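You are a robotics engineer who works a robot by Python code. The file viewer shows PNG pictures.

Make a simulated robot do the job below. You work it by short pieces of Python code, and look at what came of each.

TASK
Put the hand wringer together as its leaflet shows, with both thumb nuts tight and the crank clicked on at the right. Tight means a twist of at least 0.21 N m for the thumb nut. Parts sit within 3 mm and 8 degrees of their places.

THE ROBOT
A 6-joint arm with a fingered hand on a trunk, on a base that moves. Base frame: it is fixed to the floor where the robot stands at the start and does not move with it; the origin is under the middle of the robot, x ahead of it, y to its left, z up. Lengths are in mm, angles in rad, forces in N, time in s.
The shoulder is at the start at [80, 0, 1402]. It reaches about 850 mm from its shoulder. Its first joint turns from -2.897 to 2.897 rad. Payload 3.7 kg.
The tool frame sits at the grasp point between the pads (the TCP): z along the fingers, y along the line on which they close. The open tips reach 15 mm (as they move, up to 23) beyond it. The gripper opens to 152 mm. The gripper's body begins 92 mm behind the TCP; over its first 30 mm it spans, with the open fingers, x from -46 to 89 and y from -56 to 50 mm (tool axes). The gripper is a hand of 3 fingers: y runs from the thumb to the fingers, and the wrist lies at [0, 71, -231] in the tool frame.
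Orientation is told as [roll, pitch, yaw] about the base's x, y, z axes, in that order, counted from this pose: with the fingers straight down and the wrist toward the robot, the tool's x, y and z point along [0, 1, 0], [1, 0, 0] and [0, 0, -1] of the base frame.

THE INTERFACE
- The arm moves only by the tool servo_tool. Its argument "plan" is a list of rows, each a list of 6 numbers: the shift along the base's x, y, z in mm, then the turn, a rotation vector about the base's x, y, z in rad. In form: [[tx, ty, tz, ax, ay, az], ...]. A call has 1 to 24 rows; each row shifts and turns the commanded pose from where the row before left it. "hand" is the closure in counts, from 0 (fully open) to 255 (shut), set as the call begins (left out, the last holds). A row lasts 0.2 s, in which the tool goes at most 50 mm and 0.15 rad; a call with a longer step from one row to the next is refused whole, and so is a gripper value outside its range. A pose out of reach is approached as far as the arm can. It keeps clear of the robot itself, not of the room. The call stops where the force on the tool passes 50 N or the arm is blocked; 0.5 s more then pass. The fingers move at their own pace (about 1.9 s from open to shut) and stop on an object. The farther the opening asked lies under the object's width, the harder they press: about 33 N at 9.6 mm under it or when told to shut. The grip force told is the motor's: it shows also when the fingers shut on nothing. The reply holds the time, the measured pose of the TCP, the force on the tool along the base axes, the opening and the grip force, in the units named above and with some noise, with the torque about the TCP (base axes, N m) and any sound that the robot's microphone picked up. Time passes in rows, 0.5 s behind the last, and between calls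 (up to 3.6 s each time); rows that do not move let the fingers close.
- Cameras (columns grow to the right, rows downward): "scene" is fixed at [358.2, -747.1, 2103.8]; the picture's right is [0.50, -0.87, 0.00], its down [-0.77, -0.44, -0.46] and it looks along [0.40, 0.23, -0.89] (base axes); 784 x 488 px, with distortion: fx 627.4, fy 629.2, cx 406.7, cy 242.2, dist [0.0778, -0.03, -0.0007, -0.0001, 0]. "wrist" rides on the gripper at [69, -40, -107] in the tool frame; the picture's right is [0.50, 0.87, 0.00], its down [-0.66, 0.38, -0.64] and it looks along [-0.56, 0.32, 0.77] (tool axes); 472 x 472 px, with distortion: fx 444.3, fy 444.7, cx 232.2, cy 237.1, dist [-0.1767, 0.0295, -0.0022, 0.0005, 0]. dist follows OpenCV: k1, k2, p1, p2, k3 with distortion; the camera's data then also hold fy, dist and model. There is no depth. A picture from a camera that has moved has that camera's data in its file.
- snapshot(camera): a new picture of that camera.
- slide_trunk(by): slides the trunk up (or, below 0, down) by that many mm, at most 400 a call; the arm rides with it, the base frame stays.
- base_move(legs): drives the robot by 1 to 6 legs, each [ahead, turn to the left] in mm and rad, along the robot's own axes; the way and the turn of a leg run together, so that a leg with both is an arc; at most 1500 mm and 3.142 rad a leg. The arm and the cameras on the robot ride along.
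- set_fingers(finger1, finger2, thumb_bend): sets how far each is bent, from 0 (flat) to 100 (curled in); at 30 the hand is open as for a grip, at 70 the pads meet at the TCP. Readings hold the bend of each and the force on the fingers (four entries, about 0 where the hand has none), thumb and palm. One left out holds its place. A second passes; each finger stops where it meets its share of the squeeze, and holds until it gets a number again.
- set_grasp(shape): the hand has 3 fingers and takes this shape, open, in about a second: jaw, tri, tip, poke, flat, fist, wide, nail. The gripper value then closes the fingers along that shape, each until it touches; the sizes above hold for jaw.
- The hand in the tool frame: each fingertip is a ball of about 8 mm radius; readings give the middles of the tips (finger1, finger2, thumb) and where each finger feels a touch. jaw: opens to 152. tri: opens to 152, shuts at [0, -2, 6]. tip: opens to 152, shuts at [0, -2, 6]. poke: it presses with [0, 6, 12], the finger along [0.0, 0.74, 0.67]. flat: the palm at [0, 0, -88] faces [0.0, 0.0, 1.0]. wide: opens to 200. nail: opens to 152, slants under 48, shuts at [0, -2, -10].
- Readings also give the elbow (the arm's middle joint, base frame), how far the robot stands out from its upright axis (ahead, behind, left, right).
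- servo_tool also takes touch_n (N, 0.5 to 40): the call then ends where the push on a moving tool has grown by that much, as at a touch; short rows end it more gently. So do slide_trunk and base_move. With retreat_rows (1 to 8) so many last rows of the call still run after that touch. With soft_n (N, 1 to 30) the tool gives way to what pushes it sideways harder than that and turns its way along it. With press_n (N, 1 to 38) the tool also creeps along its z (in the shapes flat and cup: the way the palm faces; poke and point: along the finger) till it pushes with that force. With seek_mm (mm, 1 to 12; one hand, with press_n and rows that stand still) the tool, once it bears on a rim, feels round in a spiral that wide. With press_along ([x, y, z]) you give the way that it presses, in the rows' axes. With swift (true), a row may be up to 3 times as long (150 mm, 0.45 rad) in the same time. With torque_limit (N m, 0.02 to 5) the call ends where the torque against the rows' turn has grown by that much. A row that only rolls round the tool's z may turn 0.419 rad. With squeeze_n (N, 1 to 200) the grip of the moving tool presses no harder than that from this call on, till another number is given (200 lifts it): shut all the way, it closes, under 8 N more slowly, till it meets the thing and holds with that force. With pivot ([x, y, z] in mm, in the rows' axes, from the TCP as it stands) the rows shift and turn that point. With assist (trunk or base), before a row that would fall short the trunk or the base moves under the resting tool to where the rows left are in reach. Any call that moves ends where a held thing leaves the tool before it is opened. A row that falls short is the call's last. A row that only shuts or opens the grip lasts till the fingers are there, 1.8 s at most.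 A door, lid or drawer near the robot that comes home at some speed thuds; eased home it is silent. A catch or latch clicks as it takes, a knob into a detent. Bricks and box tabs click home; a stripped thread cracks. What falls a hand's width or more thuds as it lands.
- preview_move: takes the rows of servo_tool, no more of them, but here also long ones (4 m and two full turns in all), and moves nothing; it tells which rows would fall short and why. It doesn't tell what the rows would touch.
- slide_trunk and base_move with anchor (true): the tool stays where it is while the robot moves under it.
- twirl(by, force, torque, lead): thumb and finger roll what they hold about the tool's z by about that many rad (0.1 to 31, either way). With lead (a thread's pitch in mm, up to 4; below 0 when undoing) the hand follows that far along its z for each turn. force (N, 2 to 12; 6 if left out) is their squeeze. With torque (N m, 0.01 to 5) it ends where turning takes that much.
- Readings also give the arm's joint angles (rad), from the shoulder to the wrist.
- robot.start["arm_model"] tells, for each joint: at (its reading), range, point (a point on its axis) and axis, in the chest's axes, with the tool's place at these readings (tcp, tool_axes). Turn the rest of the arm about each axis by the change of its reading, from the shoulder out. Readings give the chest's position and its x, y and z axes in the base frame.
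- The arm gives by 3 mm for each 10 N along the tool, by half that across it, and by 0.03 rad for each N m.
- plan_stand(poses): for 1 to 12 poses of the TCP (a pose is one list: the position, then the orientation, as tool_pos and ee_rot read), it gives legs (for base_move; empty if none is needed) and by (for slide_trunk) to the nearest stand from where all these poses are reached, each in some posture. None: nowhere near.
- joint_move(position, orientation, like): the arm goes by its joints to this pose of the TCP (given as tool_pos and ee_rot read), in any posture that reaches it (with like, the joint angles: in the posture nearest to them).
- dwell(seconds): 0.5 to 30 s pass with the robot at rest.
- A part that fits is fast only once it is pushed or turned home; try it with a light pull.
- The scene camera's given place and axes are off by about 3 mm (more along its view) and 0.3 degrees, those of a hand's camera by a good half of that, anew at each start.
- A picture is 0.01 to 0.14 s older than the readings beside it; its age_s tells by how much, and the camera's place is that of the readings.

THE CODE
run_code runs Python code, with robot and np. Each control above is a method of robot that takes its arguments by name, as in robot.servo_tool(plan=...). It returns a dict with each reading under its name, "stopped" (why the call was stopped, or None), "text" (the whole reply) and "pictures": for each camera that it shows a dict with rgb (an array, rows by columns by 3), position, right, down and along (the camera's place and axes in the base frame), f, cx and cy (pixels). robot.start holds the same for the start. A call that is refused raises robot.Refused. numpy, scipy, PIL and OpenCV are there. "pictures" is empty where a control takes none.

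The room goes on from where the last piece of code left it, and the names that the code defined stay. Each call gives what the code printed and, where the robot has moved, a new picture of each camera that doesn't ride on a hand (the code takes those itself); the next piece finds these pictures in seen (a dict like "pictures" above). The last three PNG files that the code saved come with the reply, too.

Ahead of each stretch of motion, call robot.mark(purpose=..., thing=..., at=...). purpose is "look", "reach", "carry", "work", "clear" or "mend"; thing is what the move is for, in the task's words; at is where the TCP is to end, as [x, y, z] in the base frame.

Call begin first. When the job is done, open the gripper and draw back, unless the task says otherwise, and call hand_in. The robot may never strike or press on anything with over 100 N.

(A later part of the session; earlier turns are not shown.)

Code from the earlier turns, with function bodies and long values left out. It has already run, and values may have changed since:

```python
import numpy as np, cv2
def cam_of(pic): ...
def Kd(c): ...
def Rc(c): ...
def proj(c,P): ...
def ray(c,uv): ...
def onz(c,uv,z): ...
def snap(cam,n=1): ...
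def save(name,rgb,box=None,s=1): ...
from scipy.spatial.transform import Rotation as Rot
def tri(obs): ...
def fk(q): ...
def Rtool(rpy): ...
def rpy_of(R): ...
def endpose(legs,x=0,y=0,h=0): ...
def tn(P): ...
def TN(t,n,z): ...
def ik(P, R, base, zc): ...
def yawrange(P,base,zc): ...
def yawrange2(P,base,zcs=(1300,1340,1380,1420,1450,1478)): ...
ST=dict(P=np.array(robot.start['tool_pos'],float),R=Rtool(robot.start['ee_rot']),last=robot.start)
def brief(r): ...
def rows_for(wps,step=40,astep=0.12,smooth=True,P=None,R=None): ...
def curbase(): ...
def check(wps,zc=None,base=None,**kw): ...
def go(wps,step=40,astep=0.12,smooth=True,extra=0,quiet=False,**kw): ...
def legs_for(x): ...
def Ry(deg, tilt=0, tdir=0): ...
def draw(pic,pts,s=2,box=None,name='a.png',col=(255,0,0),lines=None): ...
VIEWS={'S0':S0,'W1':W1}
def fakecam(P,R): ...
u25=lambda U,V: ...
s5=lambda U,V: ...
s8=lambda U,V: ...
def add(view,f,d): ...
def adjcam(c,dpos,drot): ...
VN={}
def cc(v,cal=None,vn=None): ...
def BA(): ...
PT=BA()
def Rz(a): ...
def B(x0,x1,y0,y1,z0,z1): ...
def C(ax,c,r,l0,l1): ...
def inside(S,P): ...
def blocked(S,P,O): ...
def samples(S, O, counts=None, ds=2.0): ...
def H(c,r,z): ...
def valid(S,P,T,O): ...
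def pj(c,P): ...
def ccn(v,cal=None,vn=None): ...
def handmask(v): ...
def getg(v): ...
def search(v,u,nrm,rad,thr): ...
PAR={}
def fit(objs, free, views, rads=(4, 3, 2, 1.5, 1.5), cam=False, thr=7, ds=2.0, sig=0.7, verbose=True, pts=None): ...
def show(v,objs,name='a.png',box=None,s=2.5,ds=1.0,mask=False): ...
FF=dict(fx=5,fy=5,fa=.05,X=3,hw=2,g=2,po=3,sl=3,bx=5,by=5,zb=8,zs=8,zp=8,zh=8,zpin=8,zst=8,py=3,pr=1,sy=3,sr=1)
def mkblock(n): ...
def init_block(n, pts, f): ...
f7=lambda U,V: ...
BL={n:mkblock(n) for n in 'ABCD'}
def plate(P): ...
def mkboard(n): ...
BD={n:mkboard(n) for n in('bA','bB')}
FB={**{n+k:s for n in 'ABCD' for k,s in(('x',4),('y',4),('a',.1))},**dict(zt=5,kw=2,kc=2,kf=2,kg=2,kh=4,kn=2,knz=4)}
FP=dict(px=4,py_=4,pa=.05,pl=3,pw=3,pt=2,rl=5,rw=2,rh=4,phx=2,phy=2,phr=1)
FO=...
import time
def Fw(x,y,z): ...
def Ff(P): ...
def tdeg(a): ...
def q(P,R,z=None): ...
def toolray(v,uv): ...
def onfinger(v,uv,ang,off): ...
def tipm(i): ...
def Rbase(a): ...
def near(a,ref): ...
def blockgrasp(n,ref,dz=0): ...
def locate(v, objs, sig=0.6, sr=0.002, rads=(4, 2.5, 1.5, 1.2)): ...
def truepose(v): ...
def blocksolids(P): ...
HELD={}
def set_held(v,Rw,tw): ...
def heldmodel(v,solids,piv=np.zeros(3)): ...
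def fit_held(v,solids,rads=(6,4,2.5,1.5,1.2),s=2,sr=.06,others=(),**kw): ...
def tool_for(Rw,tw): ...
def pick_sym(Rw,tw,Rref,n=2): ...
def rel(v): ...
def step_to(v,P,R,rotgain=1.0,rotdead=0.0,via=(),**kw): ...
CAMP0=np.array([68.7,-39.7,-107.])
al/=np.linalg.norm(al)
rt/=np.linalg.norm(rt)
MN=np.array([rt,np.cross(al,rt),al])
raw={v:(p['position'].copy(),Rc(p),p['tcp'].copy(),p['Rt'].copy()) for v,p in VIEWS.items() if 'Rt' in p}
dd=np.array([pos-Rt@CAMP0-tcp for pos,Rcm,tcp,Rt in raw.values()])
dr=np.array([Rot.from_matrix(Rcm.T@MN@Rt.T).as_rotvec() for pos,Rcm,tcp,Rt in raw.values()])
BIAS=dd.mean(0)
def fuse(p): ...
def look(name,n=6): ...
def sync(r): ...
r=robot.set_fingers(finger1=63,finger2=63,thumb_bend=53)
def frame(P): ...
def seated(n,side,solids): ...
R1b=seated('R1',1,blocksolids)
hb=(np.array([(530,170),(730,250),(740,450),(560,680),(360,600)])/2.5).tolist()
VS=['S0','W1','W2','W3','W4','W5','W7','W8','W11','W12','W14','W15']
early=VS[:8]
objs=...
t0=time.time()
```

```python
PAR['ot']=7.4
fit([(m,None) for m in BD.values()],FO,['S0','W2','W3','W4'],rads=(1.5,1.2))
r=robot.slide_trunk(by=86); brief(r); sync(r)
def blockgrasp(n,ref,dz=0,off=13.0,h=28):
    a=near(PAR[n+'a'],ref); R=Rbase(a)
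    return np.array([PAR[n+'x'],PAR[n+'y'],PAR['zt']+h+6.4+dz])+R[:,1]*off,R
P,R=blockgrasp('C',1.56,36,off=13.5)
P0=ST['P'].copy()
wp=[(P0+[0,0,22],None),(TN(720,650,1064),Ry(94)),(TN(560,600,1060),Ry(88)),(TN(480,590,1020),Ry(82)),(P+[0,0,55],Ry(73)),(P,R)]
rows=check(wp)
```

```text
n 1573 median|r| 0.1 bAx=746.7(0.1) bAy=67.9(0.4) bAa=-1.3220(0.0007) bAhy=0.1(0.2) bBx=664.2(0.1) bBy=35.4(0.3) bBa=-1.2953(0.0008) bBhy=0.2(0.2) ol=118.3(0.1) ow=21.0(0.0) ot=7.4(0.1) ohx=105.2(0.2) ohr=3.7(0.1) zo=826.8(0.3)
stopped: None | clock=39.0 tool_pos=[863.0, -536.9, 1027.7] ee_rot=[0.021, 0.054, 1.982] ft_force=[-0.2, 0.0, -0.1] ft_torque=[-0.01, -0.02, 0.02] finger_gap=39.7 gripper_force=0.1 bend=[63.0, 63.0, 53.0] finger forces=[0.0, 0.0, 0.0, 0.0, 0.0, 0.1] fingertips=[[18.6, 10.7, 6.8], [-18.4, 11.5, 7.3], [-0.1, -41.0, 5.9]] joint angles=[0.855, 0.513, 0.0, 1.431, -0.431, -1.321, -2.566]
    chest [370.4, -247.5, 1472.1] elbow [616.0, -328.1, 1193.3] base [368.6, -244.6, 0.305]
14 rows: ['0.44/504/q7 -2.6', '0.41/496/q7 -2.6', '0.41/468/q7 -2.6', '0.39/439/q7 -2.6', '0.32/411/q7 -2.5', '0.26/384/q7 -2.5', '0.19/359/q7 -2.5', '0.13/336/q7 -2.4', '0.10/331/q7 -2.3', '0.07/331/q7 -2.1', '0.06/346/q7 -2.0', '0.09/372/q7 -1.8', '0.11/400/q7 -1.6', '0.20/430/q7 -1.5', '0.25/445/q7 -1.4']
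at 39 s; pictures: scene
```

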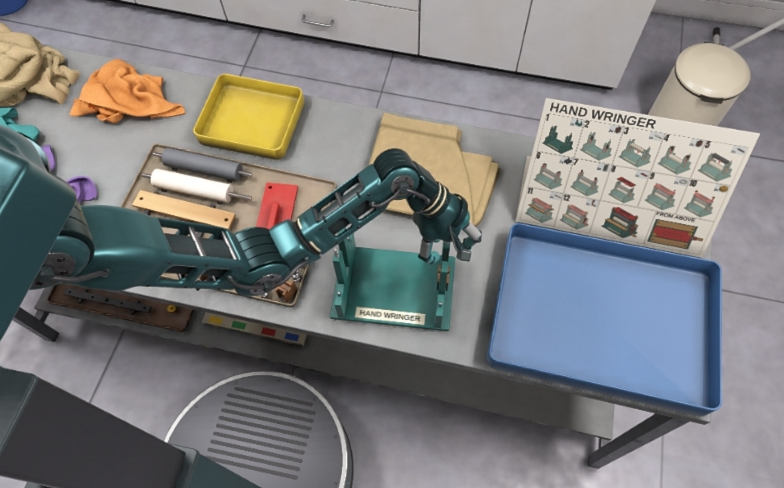

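```python
robot.mark(purpose='reach',thing='bearing block',at=list((P-[0,0,36]).round()))
r=go(wp,extra=1)
tray=[plate,BL['B'],BL['C'],BL['D'],*BD.values()]
look('W16'); Pt,Rt=locate('W16',tray+[frame]); print('true-target',(Pt-P).round(2),(R.T@(Pt-P)).round(2),Rot.from_matrix(Rt@R.T).as_rotvec().round(4))
show('W16',tray,'a.png',ds=2)
```

```text
stopped: None | clock=42.3 tool_pos=[694.7, -240.8, 876.5] ee_rot=[-0.005, -0.001, 1.562] ft_force=[-0.1, 0.6, -0.6] ft_torque=[0.02, 0.02, 0.0] finger_gap=39.7 gripper_force=0.0 bend=[63.0, 63.0, 53.0] finger forces=[0.1, 0.0, 0.0, 0.0, 0.0, 0.1] fingertips=[[18.6, 10.7, 6.8], [-18.4, 11.5, 7.3], [-0.1, -41.0, 5.9]] joint angles=[0.101, -0.133, 0.0, 1.761, -0.689, -1.747, -1.438]
    joints allow a turn about the tool's z of : [0.349, -1.396]
    chest [370.4, -247.4, 1472.1] elbow [439.0, -224.4, 1129.1] base [368.6, -244.6, 0.305]
    meas-cmd [-2.2 -0.8 -0.7] [ 0.001 -0.005  0.004]
locate W16 1040 0.23 [-0.1216 -0.0257 -0.6302  0.0023  0.0001 -0.    ]
true-target [-1.76 -0.96 -1.03] [ 1.75 -0.98  1.03] [ 0.0044 -0.0049  0.0041]
at 42 s; pictures: scene, a.png
```

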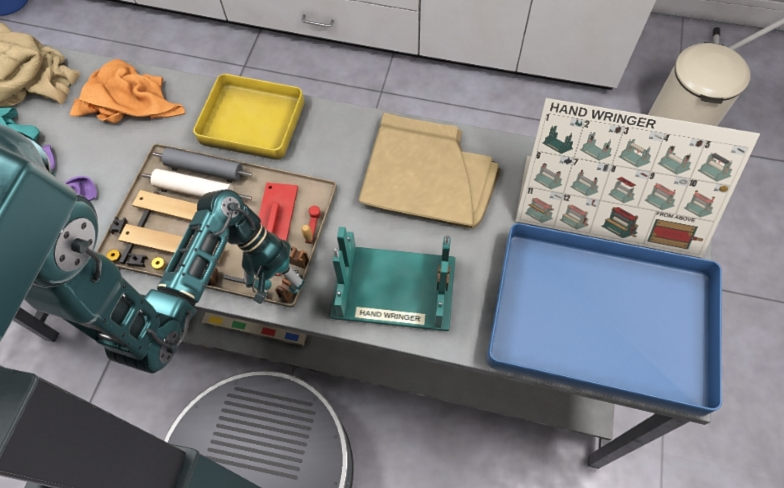

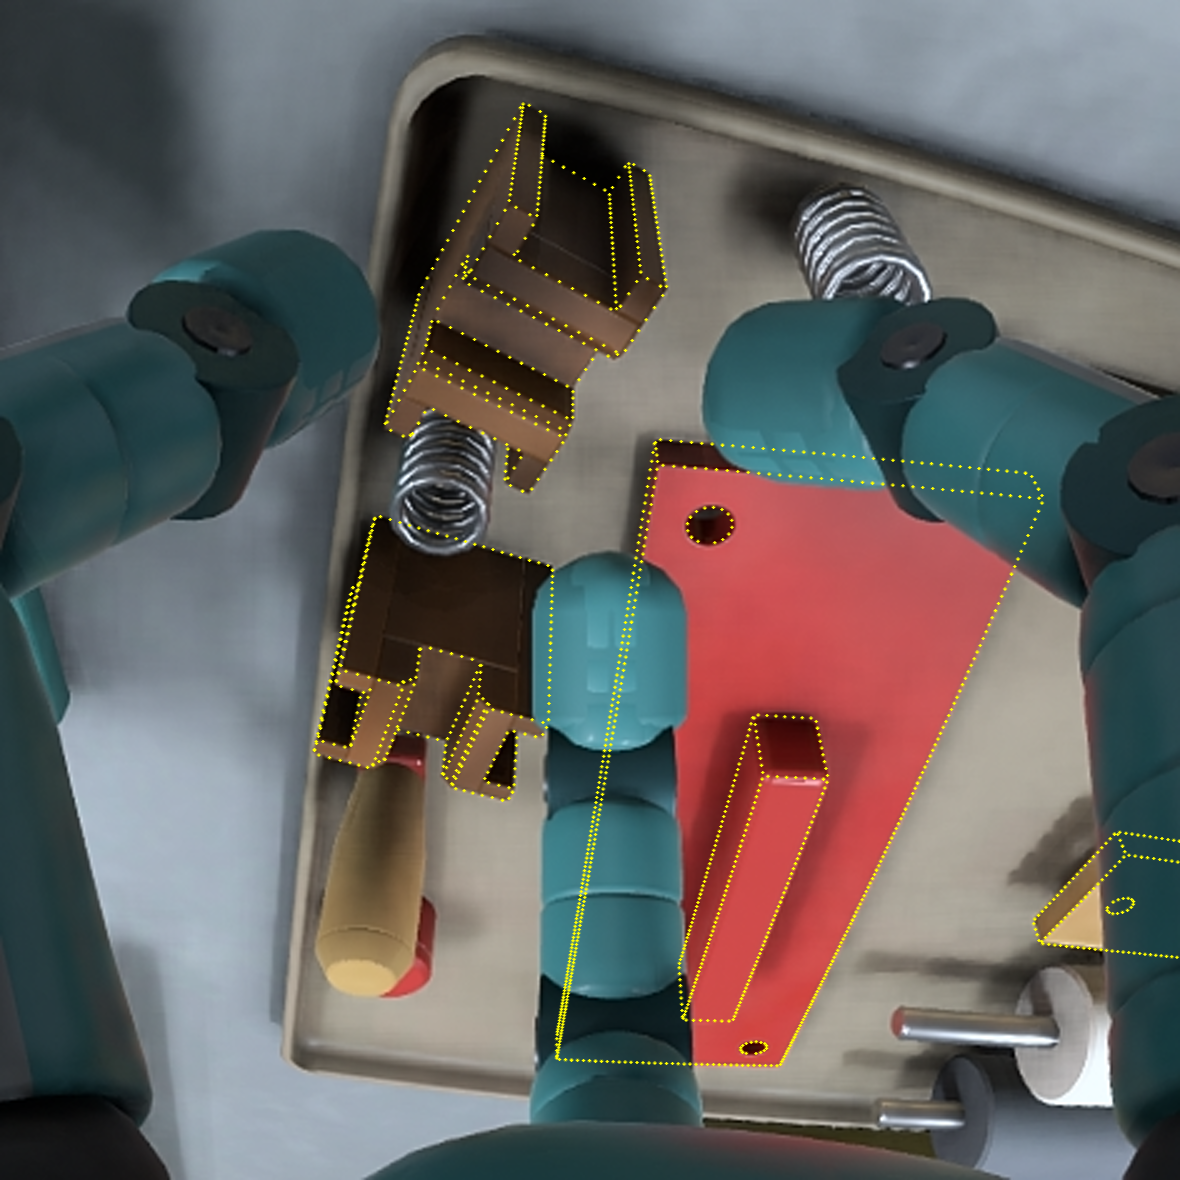

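```python
HELD.clear()
P,R=blockgrasp('C',1.56,0,off=11.8,h=30)
r=step_to('W16',P,R,rotdead=.012,via=[(P+[0,0,26],None)],step=14,extra=1,touch_n=4)
look('W17'); Pt,Rt=locate('W17',tray); print('true-target',(R.T@(Pt-P)).round(2),Rot.from_matrix(Rt@R.T).as_rotvec().round(4))
e=R.T@(Pt-P)
if not r['stopped'] and abs(e[0])<2.5 and abs(e[1])<2:
    r=robot.set_fingers(finger1=66.5,finger2=66.5,thumb_bend=70); brief(r); ST['last']=r
    look('W18'); VN['W18']=np.zeros(6); show('W18',tray,'a.png',ds=2)
else: show('W17',tray,'a.png',ds=2)
```

```text
stopped: None | clock=44.0 tool_pos=[697.4, -239.3, 843.9] ee_rot=[-0.004, -0.003, 1.564] ft_force=[-0.3, -0.3, 0.2] ft_torque=[0.0, -0.01, 0.01] finger_gap=39.7 gripper_force=0.0 bend=[63.0, 63.0, 53.0] finger forces=[0.0, 0.0, 0.0, 0.1, 0.0, 0.0] fingertips=[[18.6, 10.7, 6.8], [-18.4, 11.5, 7.3], [-0.1, -41.0, 5.9]] joint angles=[0.105, -0.112, 0.0, 1.614, -0.679, -1.649, -1.363]
    joints allow a turn about the tool's z of : [0.698, -1.396]
    chest [370.3, -247.4, 1472.1] elbow [442.4, -222.4, 1128.3] base [368.6, -244.6, 0.305]
    meas-cmd [0.5 2.4 0.7] [-0.001  0.001  0.002]
locate W17 934 0.3 [-0.1519 -0.2064  0.1508  0.0001 -0.0005 -0.001 ]
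true-target [-1.09  0.78 -0.83] [ 0.0048 -0.0046  0.005 ]
stopped: None | clock=45.3 tool_pos=[697.4, -239.4, 844.3] ee_rot=[-0.005, -0.001, 1.562] ft_force=[-0.8, -0.8, -0.1] ft_torque=[-0.01, -0.02, 0.0] finger_gap=26.0 gripper_force=1.3 bend=[66.0, 66.0, 63.0] finger forces=[0.7, 0.8, 0.0, 0.1, 1.4, 0.0] fingertips=[[13.6, 7.9, 6.0], [-14.5, 7.8, 5.4], [0.3, -30.0, 10.3]] joint angles=[0.105, -0.112, 0.0, 1.616, -0.679, -1.651, -1.363]
    mean force : [0.1, 0.05, -0.07]
    touch : [[14.4, 1.4, 6.0], [-14.2, 1.0, 5.8], [0.3, -23.0, 11.2]]
    chest [370.2, -247.4, 1472.1] elbow [442.4, -222.4, 1128.3] base [368.6, -244.6, 0.305]
at 45 s; pictures: scene, a.png
```

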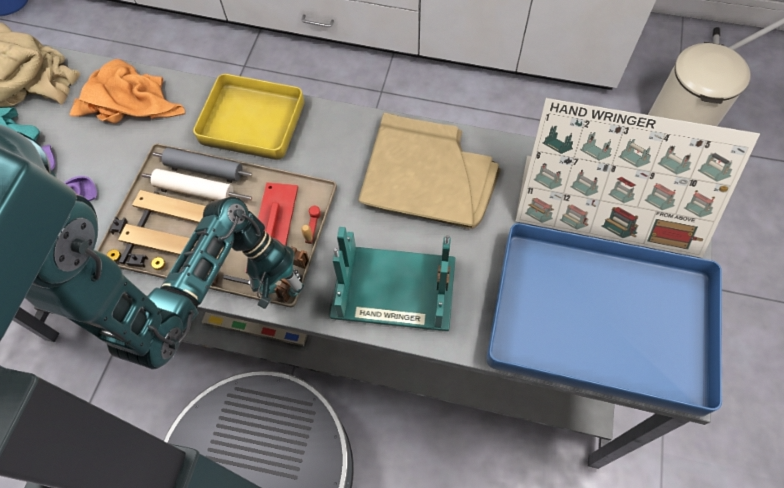

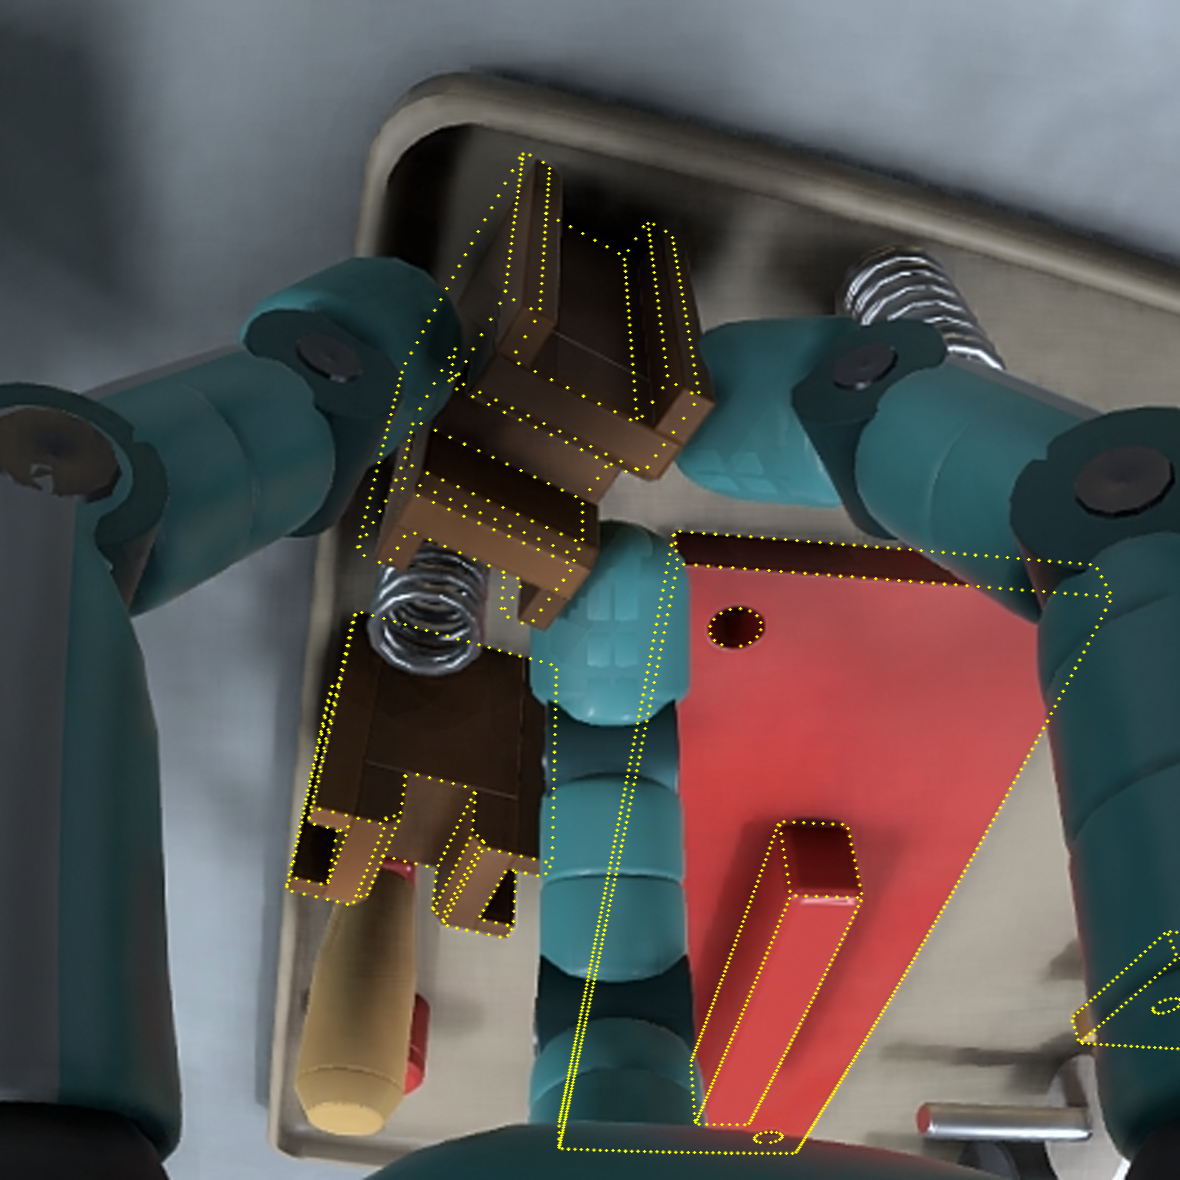

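```python
_,Rw,tw=BL['C'](PAR); set_held('W18',Rw,tw); m=fit_held('W18',blocksolids,thr=3)
robot.mark(purpose='carry',thing='bearing block',at=list(Fw(-116,0,944).round()))
r=robot.servo_tool(plan=[[0]*6]*2); brief(r); ST['last']=r
P0=ST['P'].copy()
wp=[(P0+[0,0,60],None),(TN(470,615,1010),Ry(88))]; check(wp)
r=go(wp)
look('W19'); m=fit_held('W19',blocksolids,thr=3); show('W19',[m],'a.png',ds=2)
Pg,Rg=pick_sym(Rz(PAR['fa']),Fw(-PAR['X'],0,1005),Ry(96))
wp=[(Pg+[0,0,28]+Rg[:,1]*35,Rg),(Pg+[0,0,30],Rg),(Pg,Rg)]; check(wp,step=25)
```

```text
n 347 median|r| 0.27 h0=0.4(0.1) h1=2.0(0.1) h2=-0.4(0.2) h3=-0.0023(0.0017) h4=-0.0059(0.0026) h5=-0.0045(0.0024)
held t [  1.5  -10.76  37.03] axes [[-0.0, 1.0, 0.001], [1.0, 0.0, 0.001], [0.001, 0.001, -1.0]]
stopped: None | clock=46.0 tool_pos=[696.7, -241.1, 844.7] ee_rot=[-0.005, -0.001, 1.562] ft_force=[0.4, -0.3, 0.7] ft_torque=[-0.05, 0.0, 0.0] finger_gap=24.3 gripper_force=4.8 bend=[65.0, 66.0, 65.0] finger forces=[2.0, 2.3, 0.0, 0.1, 4.6, 0.0] fingertips=[[13.2, 8.0, 7.7], [-14.5, 7.8, 5.4], [0.4, -27.2, 11.8]] joint angles=[0.103, -0.112, 0.0, 1.618, -0.681, -1.651, -1.363]
    mean force : [-0.1, -0.52, 1.13]
    touch : [[13.9, 1.1, 7.5], [-14.3, 1.2, 5.8], [0.4, -21.8, 12.3]]
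    joints allow a turn about the tool's z of : [0.698, -1.396]
    chest [370.2, -247.4, 1472.1] elbow [442.4, -222.4, 1128.3] base [368.6, -244.6, 0.305]
6 rows: ['0.37/472/q7 -1.4', '0.31/458/q7 -1.4', '0.21/429/q7 -1.5', '0.17/404/q7 -1.6', '0.15/382/q7 -1.8', '0.12/360/q7 -2.0', '0.11/351/q7 -2.1']
stopped: None | clock=47.6 tool_pos=[727.9, -261.7, 1011.1] ee_rot=[0.006, 0.007, 1.838] ft_force=[-0.3, 0.1, -0.2] ft_torque=[0.0, 0.0, 0.0] finger_gap=24.2 gripper_force=4.3 bend=[66.0, 66.0, 65.0] finger forces=[2.2, 2.0, 0.0, 0.0, 4.1, 0.0] fingertips=[[13.2, 8.0, 7.7], [-14.5, 7.8, 5.4], [0.4, -27.2, 11.8]] joint angles=[0.192, -0.026, 0.0, 2.169, -0.749, -1.909, -2.068]
    touch : [[13.8, 1.0, 6.4], [-13.6, 0.8, 5.8], [0.2, -22.0, 11.5]]
    joints allow a turn about the tool's z of : [0.175, -1.047]
    chest [370.7, -247.3, 1472.0] elbow [472.4, -221.3, 1128.5] base [368.6, -244.6, 0.305]
    meas-cmd [0.  1.6 1.1] [-0.008  0.004 -0.003]
n 252 median|r| 0.39 h0=0.8(0.1) h1=-0.5(0.1) h2=-0.8(0.2) h3=0.0111(0.0025) h4=0.0203(0.0026) h5=0.0357(0.0031)
held t [  3.44 -11.57  36.07] axes [[-0.036, 0.999, 0.013], [0.999, 0.036, -0.019], [-0.02, 0.012, -1.0]]
8 rows: ['0.11/350/q7 -2.1', '0.11/347/q7 -2.1', '0.12/341/q7 -2.2', '0.12/337/q7 -2.3', '0.12/334/q7 -2.4', '0.13/338/q7 -2.5', '0.16/348/q7 -2.5', '0.23/359/q7 -2.5', '0.26/365/q7 -2.4']
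at 48 s; pictures: scene, a.png
```

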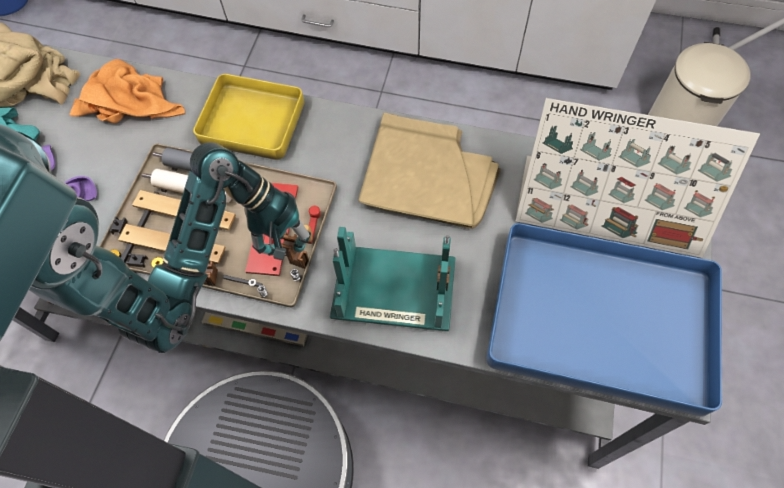

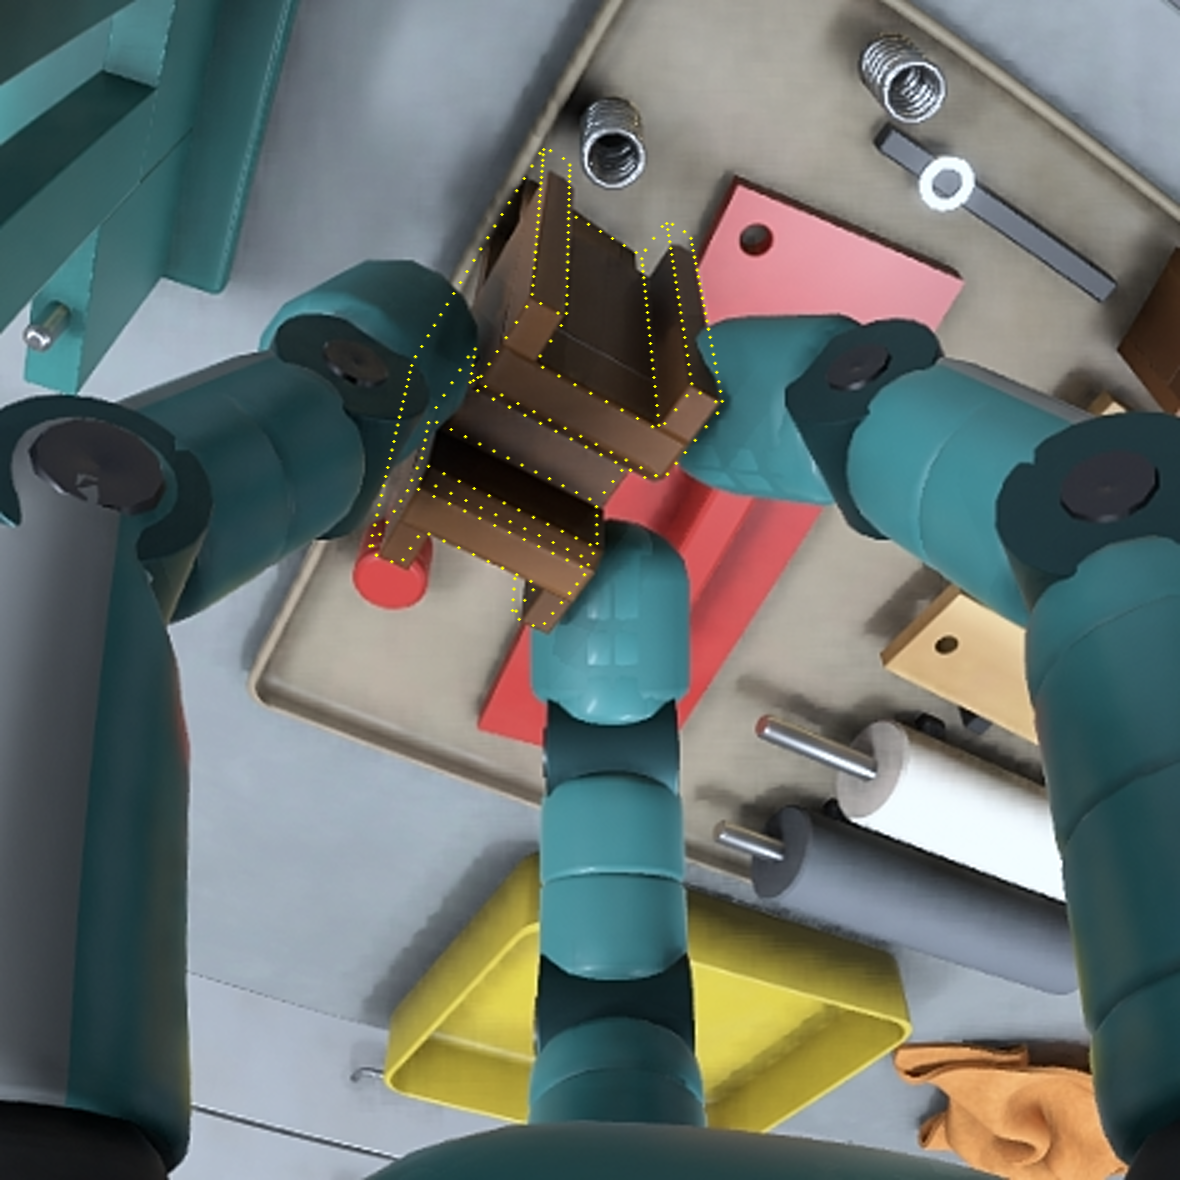

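```python
def rigidfit(v,S,R0_,t0_,s=2.0,sr=.06,n=24,thr=3,ds=1.0,occl=(),rads=(6,4,2.5,1.5,1.2),piv=None,seed=0,dof=(1,1,1,1,1,1),mask=None):
    # robust 6-dof fit of one solid in one view, many starts; pose in base frame
    c=ccn(v); mask=handmask(v) if mask is None else mask; O=R0_.T@(c['position']-t0_); P,T,_=samples(S,O,None,ds); ok=valid(S,P,T,O); Pw=P@R0_.T+t0_
    for m2 in occl:
        S2,R2,t2=m2(PAR); ok&=~blocked(S2,(Pw-t2)@R2,R2.T@(c['position']-t2))
    u=pj(c,Pw); ok&=(u.min(1)>6)&(u.max(1)<465); idx=np.where(ok)[0]; idx=idx[mask[u[idx,1].astype(int),u[idx,0].astype(int)]==0]
    Pw=Pw[idx]; Tw=T[idx]@R0_.T; pv=Pw.mean(0) if piv is None else piv; xs=np.array([s]*3+[sr]*3,float)*np.maximum(np.array(dof,float),1e-4) if np.isscalar(sr) else np.r_[[s]*3,sr]
    tf=lambda x,Q:(Q-pv)@Rot.from_rotvec(x[3:]).as_matrix().T+pv+x[:3]
    rg=np.random.default_rng(seed); res=[]
    for k in range(n):
        x=rg.normal(size=6)*xs*(.7 if k else 0)
        for rad in rads:
            u=pj(c,tf(x,Pw)); tg=pj(c,tf(x,Pw+.1*Tw))-u; tg/=np.linalg.norm(tg,axis=1)[:,None]+1e-12; nr=np.c_[-tg[:,1],tg[:,0]]
            off,o2,wt=search(v,u,nr,rad,thr); ut=u+off[:,None]*nr; wt=np.sqrt(wt)*o2
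            f=lambda x:((pj(c,tf(x,Pw))-ut)*nr).sum(1)
            r=f(x); J=np.array([(f(x+np.eye(6)[i]*xs[i]*1e-3)-r)/1e-3 for i in range(6)]).T; dx=np.zeros(6)
            for it in range(6):
                W=wt/(1+((r+J@dx)/(.3*rad))**2)/.7**2; dx=-np.linalg.solve(J.T@(J*W[:,None])+np.eye(6),J.T@(W*r)+x/xs)
            x=x+dx*xs
        res.append(((wt*np.exp(-.5*(f(x)/.4)**2)).sum()-.5*((x/xs)**2).sum(),x))
    res.sort(key=lambda a:-a[0]); x=res[0][1]; M=Rot.from_rotvec(x[3:]).as_matrix()
    print('rigidfit',v,'pts',len(Pw),'scores',[int(a[0]) for a in res[:6]],'dx',x[:3].round(2),np.degrees(x[3:]).round(1))
    return M@R0_,M@(t0_-pv)+pv+x[:3]
def fit_held(v,solids,passes=2,**kw):
    PAR.update({'h%d'%i:0 for i in range(6)}); m=heldmodel(v,solids)
    for i in range(passes):
        S,Rw,tw=m(PAR); k=dict(kw)
        if i: k.update(n=4,rads=(2.5,1.5,1.2))
        Rw,tw=rigidfit(v,S,Rw,tw,**k); set_held(v,Rw,tw)
    print('held t',HELD['t'].round(2),'axes',HELD['R'].T.round(3).tolist()); return m
HELD['t']=np.array([1.5,-10,36.5]); HELD['R']=np.array([[0,1,0],[1,0,0],[0,0,-1.]]).T
m=fit_held('W19',blocksolids); show('W19',[m],'a.png',box=(130,40,320,280),s=5,ds=1.5)
```

```text
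rigidfit W19 pts 337 scores [215, 215, 215, 215, 215, 215] dx [ 0.27  0.8  -1.73] [ 2.5 -0.8 -0.3]
rigidfit W19 pts 333 scores [213, 173, 79, 75] dx [ 0.01  0.02 -0.02] [-0. -0.  0.]
held t [ 0.4  -8.4  37.89] axes [[-0.004, 0.999, -0.038], [1.0, 0.005, 0.024], [0.025, -0.038, -0.999]]
at 48 s; pictures: a.png
```

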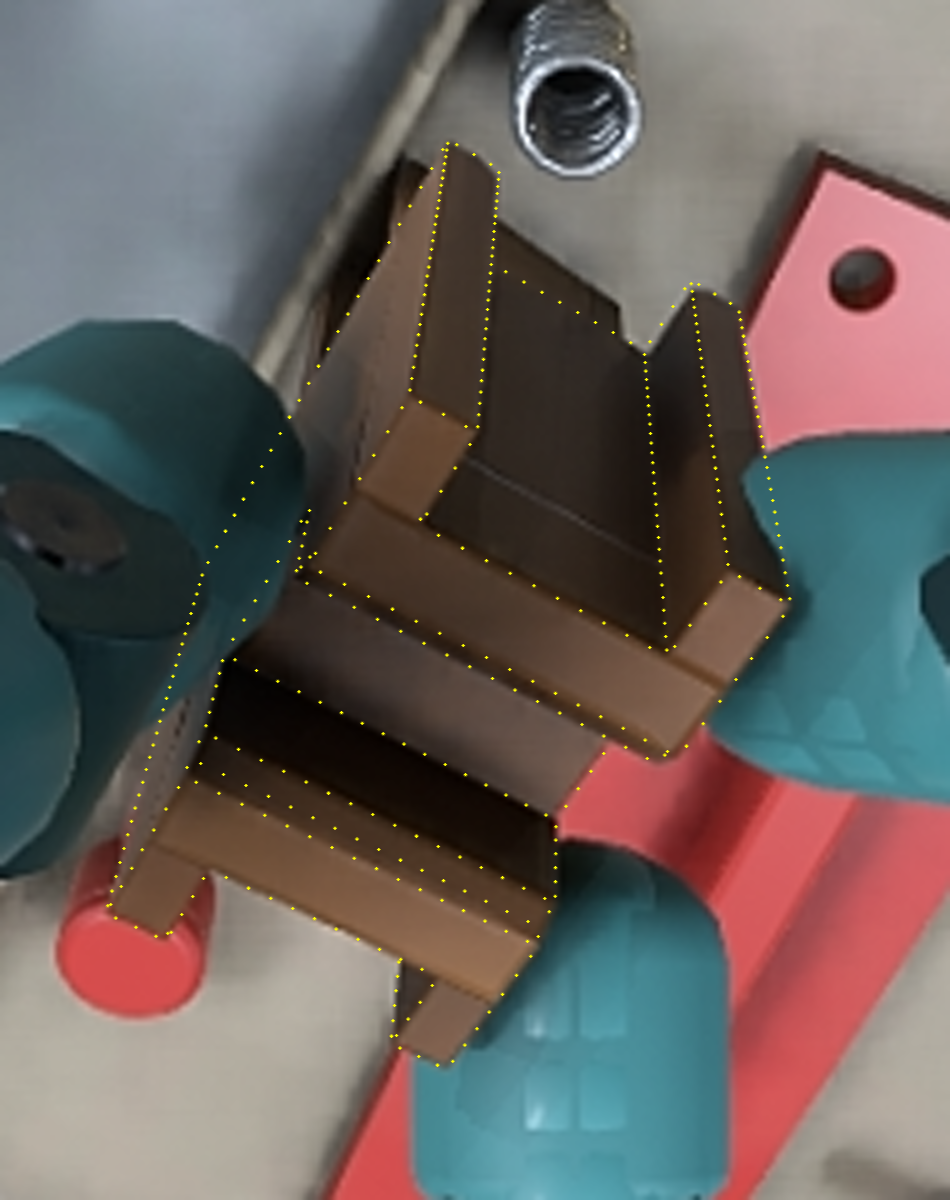

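```python
def hullmask(v,m,grow=4):
    S,R,t=m(PAR); c=ccn(v); P,_,_=samples(S,R.T@(c['position']-t),None,3); u=pj(c,P@R.T+t); u=u[u[:,0]>-900]
    h=cv2.convexHull(u.astype(np.float32))[:,0]; cen=h.mean(0); h=h+(h-cen)/np.linalg.norm(h-cen,axis=1)[:,None]*grow
    VIEWS[v]['mask']=[h.tolist()]
def measure(v,solids,known,fitheld=True,**kw):
    look(v); PAR.update({'h%d'%i:0 for i in range(6)}); m=heldmodel(v,solids); hullmask(v,m); locate(v,known); VIEWS[v]['mask0']=VIEWS[v].pop('mask')
    if fitheld: m=fit_held(v,solids,occl=known,**{'n':8,'s':1.2,'sr':.03,**kw})
    VIEWS[v]['mask']=VIEWS[v]['mask0']; return m,rel(v)
Pg,Rg=pick_sym(Rz(PAR['fa']),Fw(-PAR['X'],0,1005),Ry(96))
ST['P'],ST['R']=truepose('W19')
wp=[(Pg+[0,0,28]+Rg[:,1]*45,Rg),(Pg+[0,0,30],Rg),(Pg,Rg)]
r=go(wp,step=22,extra=1)
m,e=measure('W20',blocksolids,[frame]); show('W20',[frame,m],'a.png',ds=2)
```

```text
stopped: None | clock=49.6 tool_pos=[779.7, -343.6, 1041.9] ee_rot=[0.025, 0.035, 1.983] ft_force=[0.7, 0.1, 0.4] ft_torque=[0.01, 0.02, 0.01] finger_gap=24.2 gripper_force=4.5 bend=[66.0, 66.0, 65.0] finger forces=[2.0, 2.1, 0.0, 0.0, 4.1, 0.0] fingertips=[[13.2, 8.0, 7.7], [-14.5, 7.8, 5.4], [0.4, -27.2, 11.8]] joint angles=[0.457, 0.136, 0.0, 2.091, -0.625, -1.756, -2.41]
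    touch : [[14.3, 0.1, 7.6], [-14.5, 0.7, 6.2], [0.5, -22.5, 11.2]]
    joints allow a turn about the tool's z of : [0.524, -0.524]
    chest [370.1, -247.1, 1472.1] elbow [524.2, -236.3, 1141.2] base [368.6, -244.6, 0.305]
    meas-cmd [-0.3  1.3 -0.6] [0.003 0.002 0.001]
locate W20 479 0.17 [-0.1265  0.6264 -0.5493  0.0009  0.0007  0.0011]
rigidfit W20 pts 331 scores [229, 229, 229, 229, 229, 229] dx [ 0.05  0.08 -0.08] [ 0.2 -0.1 -0.1]
rigidfit W20 pts 332 scores [230, 230, 170, 55] dx [ 0.    0.   -0.01] [ 0.  0. -0.]
held t [ 0.25 -8.28 37.93] axes [[-0.005, 0.999, -0.041], [1.0, 0.007, 0.027], [0.027, -0.041, -0.999]]
part in frame [-107.12    0.67 1003.89] rot deg [0.12 0.43 0.02]
at 50 s; pictures: scene, a.png
```

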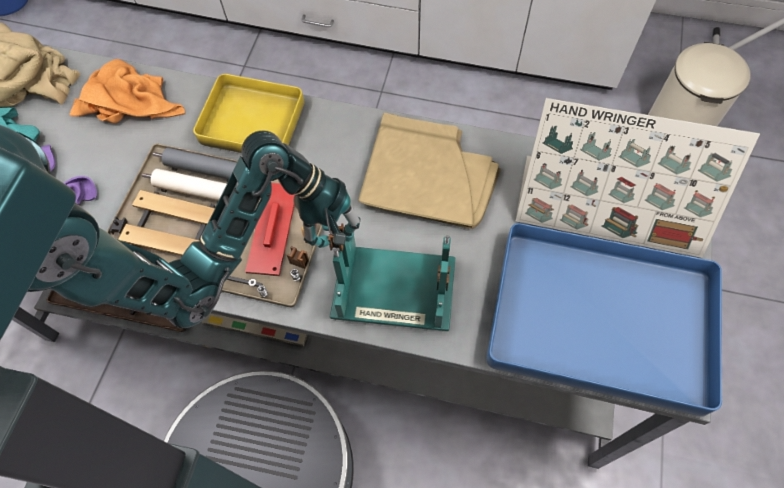

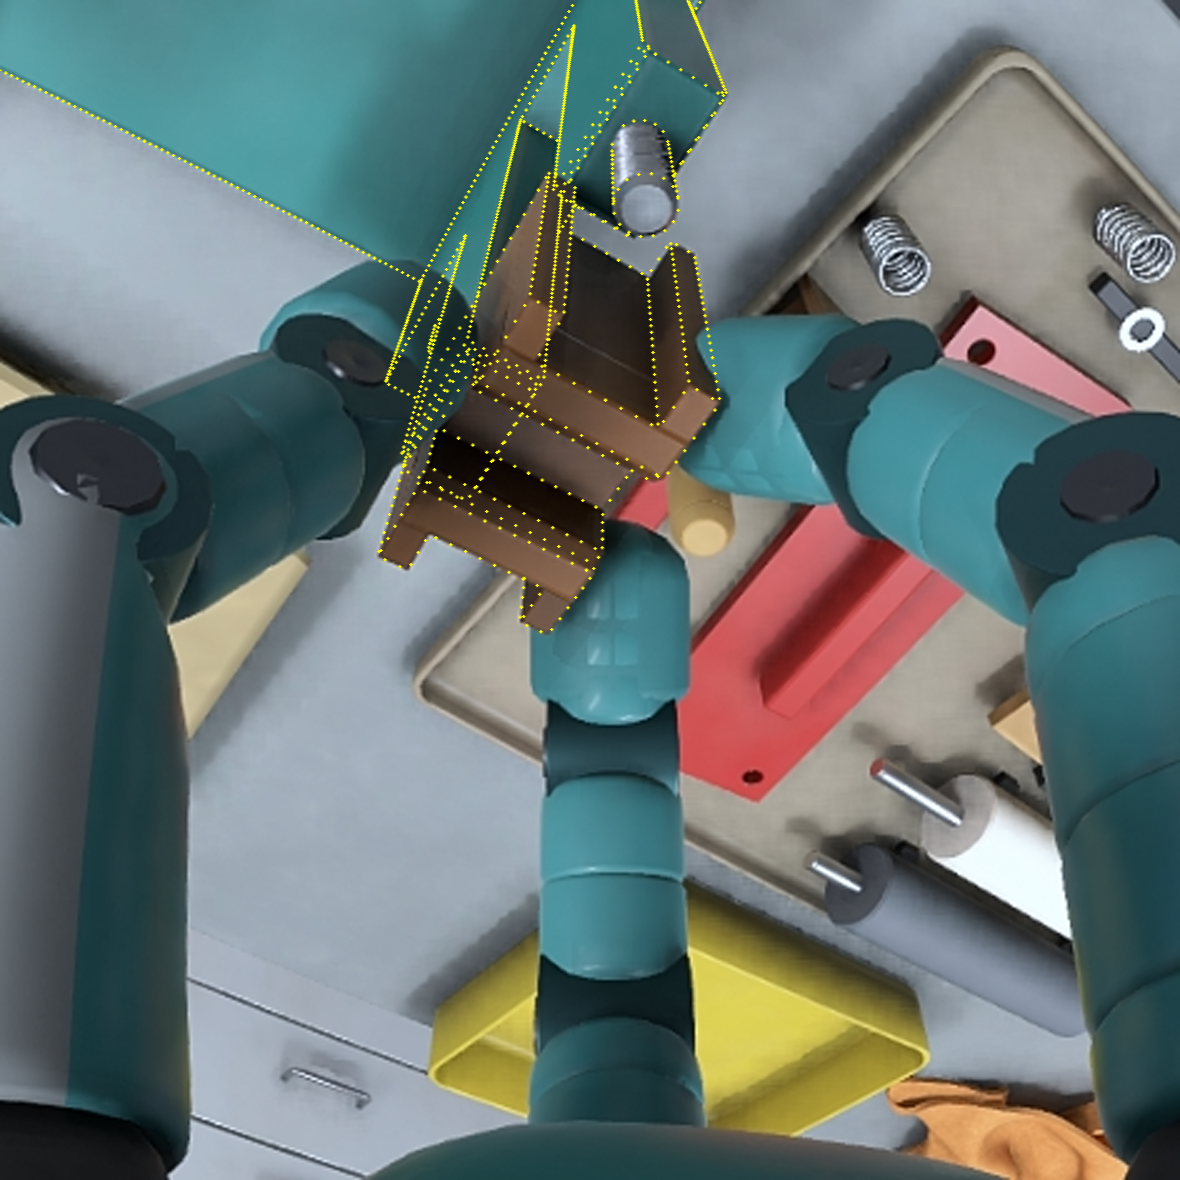

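```python
Ff_=lambda d:Rz(PAR['fa'])@np.array(d,float)
Pt,Rt=truepose('W20'); ST['P'],ST['R']=Pt,Rt
d=Ff_([1.8,-0.6,0])
r=robot.servo_tool(plan=[[d[0],d[1],-1,0,0,0]]+[[0,0,-3,0,0,0]]*5,touch_n=3); brief(r); ST['last']=r; ST['P']=Pt+d+[0,0,-16]
if not r['stopped']:
    m,e=measure('W21',blocksolids,[frame])
    if abs(e[0]+PAR['X'])<1.6 and abs(e[1])<1.6 and e[2]<992:
        r=go([(ST['P']*[1,1,0]+[0,0,943],None)],step=6,smooth=False,touch_n=4)
look('W22'); save('a.png',VIEWS['W22']['rgb'],None,2)
```

```text
stopped: None | clock=51.2 tool_pos=[780.0, -345.1, 1025.8] ee_rot=[0.025, 0.033, 1.981] ft_force=[-0.1, 0.7, -0.1] ft_torque=[0.01, -0.01, -0.05] finger_gap=24.0 gripper_force=4.3 bend=[66.0, 66.0, 65.0] finger forces=[2.4, 2.2, 0.0, 0.0, 4.2, 0.0] fingertips=[[13.2, 8.0, 7.7], [-14.5, 7.8, 5.4], [0.4, -27.2, 11.8]] joint angles=[0.468, 0.12, 0.0, 2.049, -0.616, -1.703, -2.382]
    touch : [[14.2, 2.3, 7.7], [-14.1, 1.2, 6.5], [-0.4, -21.9, 11.8]]
    joints allow a turn about the tool's z of : [0.524, -0.524]
    chest [370.3, -247.3, 1472.1] elbow [518.4, -233.4, 1138.0] base [368.6, -244.6, 0.305]
locate W21 407 0.17 [ 0.1628 -0.3564 -0.3065  0.0015 -0.0003  0.0016]
rigidfit W21 pts 268 scores [183, 183, 183, 183, 183, 183] dx [-0.14  0.12  0.24] [ 1.3  1.3 -0.1]
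rigidfit W21 pts 267 scores [186, 185, 130, 45] dx [-0.01 -0.01  0.01] [ 0.  0. -0.]
held t [ 0.65 -7.31 37.64] axes [[-0.007, 0.997, -0.071], [1.0, 0.008, 0.016], [0.016, -0.071, -0.997]]
part in frame [-104.66    0.28  988.69] rot deg [-0.45  2.21 -0.13]
stopped: None | clock=54.9 tool_pos=[779.4, -346.0, 944.6] ee_rot=[0.022, 0.034, 1.983] ft_force=[-1.8, 2.1, 0.8] ft_torque=[-0.02, 0.01, 0.04] finger_gap=24.7 gripper_force=5.5 bend=[65.0, 65.0, 65.0] finger forces=[3.0, 4.0, 0.0, 0.1, 4.0, 0.0] fingertips=[[13.8, 9.0, 6.0], [-14.9, 8.7, 7.1], [-0.5, -26.6, 11.7]] joint angles=[0.468, 0.045, 0.0, 1.813, -0.614, -1.449, -2.206]
    touch : [[15.2, 1.1, 7.0], [-15.2, 1.8, 6.6], [-0.5, -21.3, 10.6]]
    joints allow a turn about the tool's z of : [0.873, -0.698]
    chest [367.6, -245.5, 1470.7] elbow [496.8, -231.6, 1131.6] base [368.6, -244.6, 0.305]
    meas-cmd [-0.6 -1.   1.6] [ 0.001 -0.003 -0.   ]
at 55 s; pictures: scene, a.png
```

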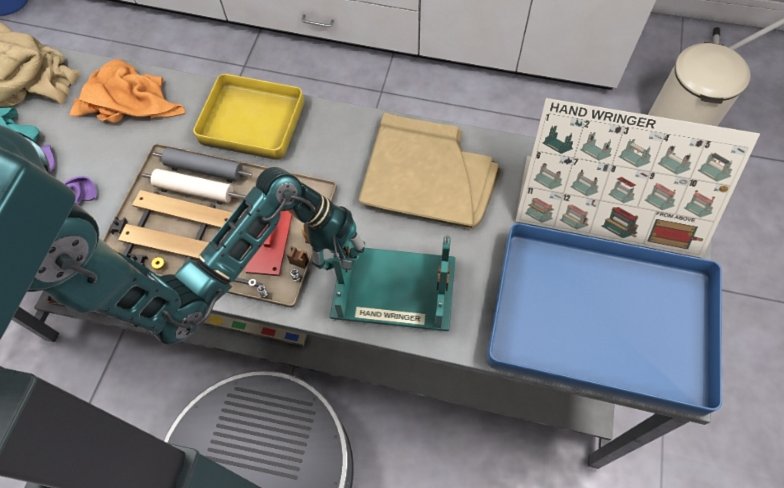

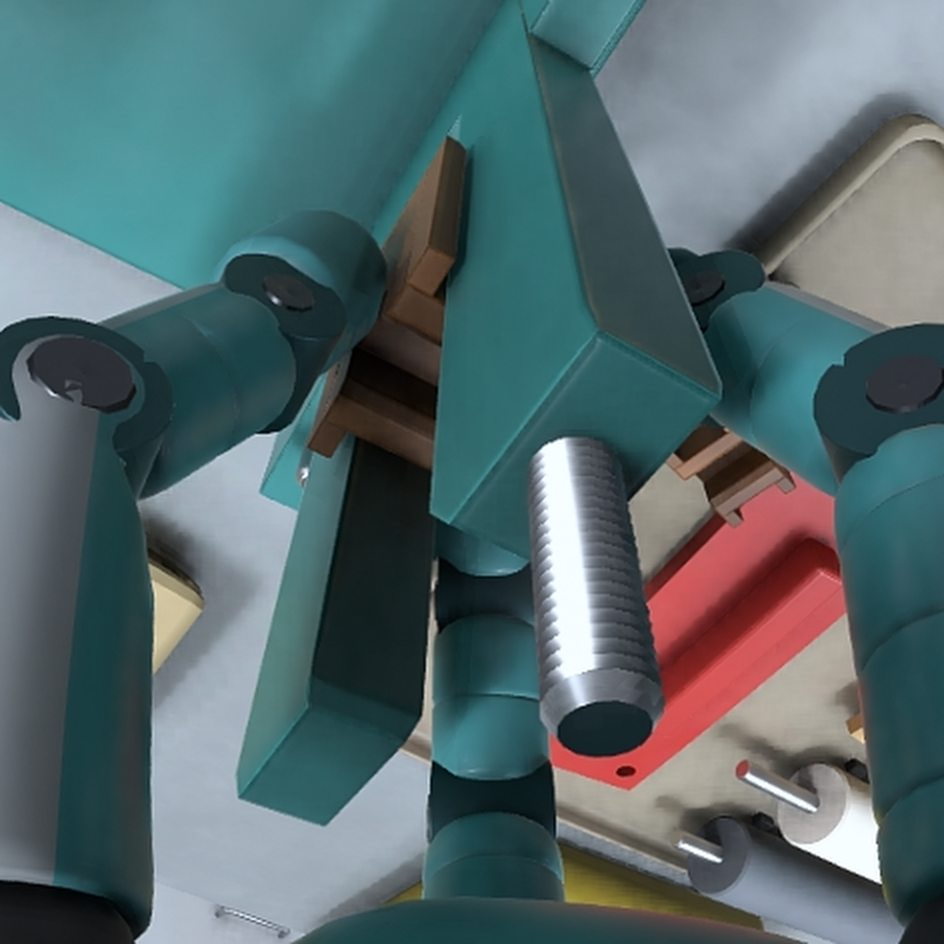

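```python
robot.mark(purpose='clear',thing='bearing block',at=list((ST['P']*[1,1,0]+[0,0,1050]).round()))
r=robot.set_fingers(finger1=63,finger2=63,thumb_bend=53); brief(r); ST['last']=r
look('W23'); locate('W23',[frame])
PAR.update(L1dx=0,L1dy=0,L1z=PAR['zs']); L1b=seated('L1',-1,blocksolids)
fit([(frame,None),(L1b,None)],dict(L1dx=1,L1dy=1,L1z=3),['W23'],rads=(3,2,1.5),ds=1)
show('W23',[L1b],'c.png',ds=1.5,s=2)
locate('W19',[plate,frame,BL['B']])
for n,obs in dict(wtip=[('W19',u25(763,727)),('W20',u25(879,769)),('W3',u25(840,845)),('W16',u25(897,1022))],gtip=[('W19',u25(720,832)),('W20',u25(813,862)),('W3',u25(784,914)),('W16',u25(878,1112))]).items():
    P,e=tri([(cc(v),uv) for v,uv in obs]); print(n,P.round(1),tn(P),e); PT[n]=P
PT['wl']=onz(cc('S0'),s5(285,200),PT['wtip'][2])[0]; PT['gl']=onz(cc('S0'),s5(338,93),PT['gtip'][2])[0]
print(np.linalg.norm(PT['wl']-PT['wtip']),np.linalg.norm(PT['gl']-PT['gtip']))
def rollsol(n):
    def f(P): return [C(0,(0,0),P['rr'],-P['rb'],P['rb']),C(0,(0,0),P['rs'],-P['re'],-P['rb']),C(0,(0,0),P['rs'],P['rb'],P['rew'] if n=='w' else P['re'])]
    return f
def mkroll(n):
    def m(P): return rollsol(n)(P),Rz(P[n+'ra']),np.array([P[n+'rx'],P[n+'ry'],P['zr']])
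    return m
PAR.update(rr=21,rb=90,rs=4.5,re=119,rew=143,zr=(PT['wtip'][2]+PT['gtip'][2])/2)
for n,L in(('w',143),('g',119)):
    d=PT[n+'tip']-PT[n+'l']; d/=np.linalg.norm(d); cen=PT[n+'tip']-d*L; PAR.update({n+'rx':cen[0],n+'ry':cen[1],n+'ra':np.arctan2(d[1],d[0])})
RO={n:mkroll(n) for n in 'wg'}
FR={**{n+k:s for n in 'wg' for k,s in(('rx',4),('ry',4),('ra',.05))},**dict(rr=2,rb=4,rs=1,re=4,rew=4,zr=3)}
fit([(m,None) for m in RO.values()],FR,['S0','W2','W3','W4','W16','W19','W20','W23'],rads=(4,3,2,1.5))
show('W3',list(RO.values()),'a.png',box=(290,310,472,440),s=7,ds=2); show('S0',list(RO.values()),'b.png',box=(130,135,270,215),s=9,ds=3)
```

```text
stopped: None | clock=56.2 tool_pos=[781.0, -346.9, 945.6] ee_rot=[0.022, 0.034, 1.983] ft_force=[-0.2, 0.0, 0.7] ft_torque=[-0.03, 0.02, -0.01] finger_gap=42.1 gripper_force=0.0 bend=[63.0, 63.0, 56.0] finger forces=[0.0, 0.0, 0.0, 0.1, 0.0, 0.0] fingertips=[[19.3, 11.6, 5.7], [-19.4, 11.5, 7.0], [-0.1, -43.3, 9.5]] joint angles=[0.469, 0.045, 0.0, 1.813, -0.614, -1.449, -2.206]
    mean force : [-0.32, 1.12, 0.06]
    chest [370.3, -246.1, 1470.8] elbow [498.0, -232.1, 1132.1] base [368.6, -244.6, 0.305]
locate W23 629 0.23 [-0.4704  0.7088 -1.055  -0.0002  0.0017 -0.0025]
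n 1218 median|r| 0.22 L1dx=-0.8(0.1) L1dy=-0.1(0.1) L1z=863.9(0.3)
locate W19 839 0.2 [-0.4234  0.3276 -0.534  -0.0002 -0.0013 -0.    ]
wtip [845.9 -50.8 829.3] [303. 792. 829.] [[0.0, -0.2], [-0.7, -0.3], [0.1, -0.2], [1.0, 0.9]]
gtip [897.9 -13.5 831.2] [283. 852. 831.] [[0.5, 0.3], [-0.0, -0.4], [-0.8, -1.1], [1.0, 1.7]]
270.00843059351394 248.46790751990446
n 2997 median|r| 0.3 wrx=806.6(0.1) wry=89.3(0.2) wra=-1.2965(0.0007) grx=866.1(0.1) gry=105.3(0.2) gra=-1.3024(0.0008) rr=21.9(0.0) rb=91.1(0.1) rs=4.2(0.0) re=124.0(0.2) rew=146.3(0.2) zr=828.9(0.1)
at 56 s; pictures: scene, c.png, a.png, b.png
```

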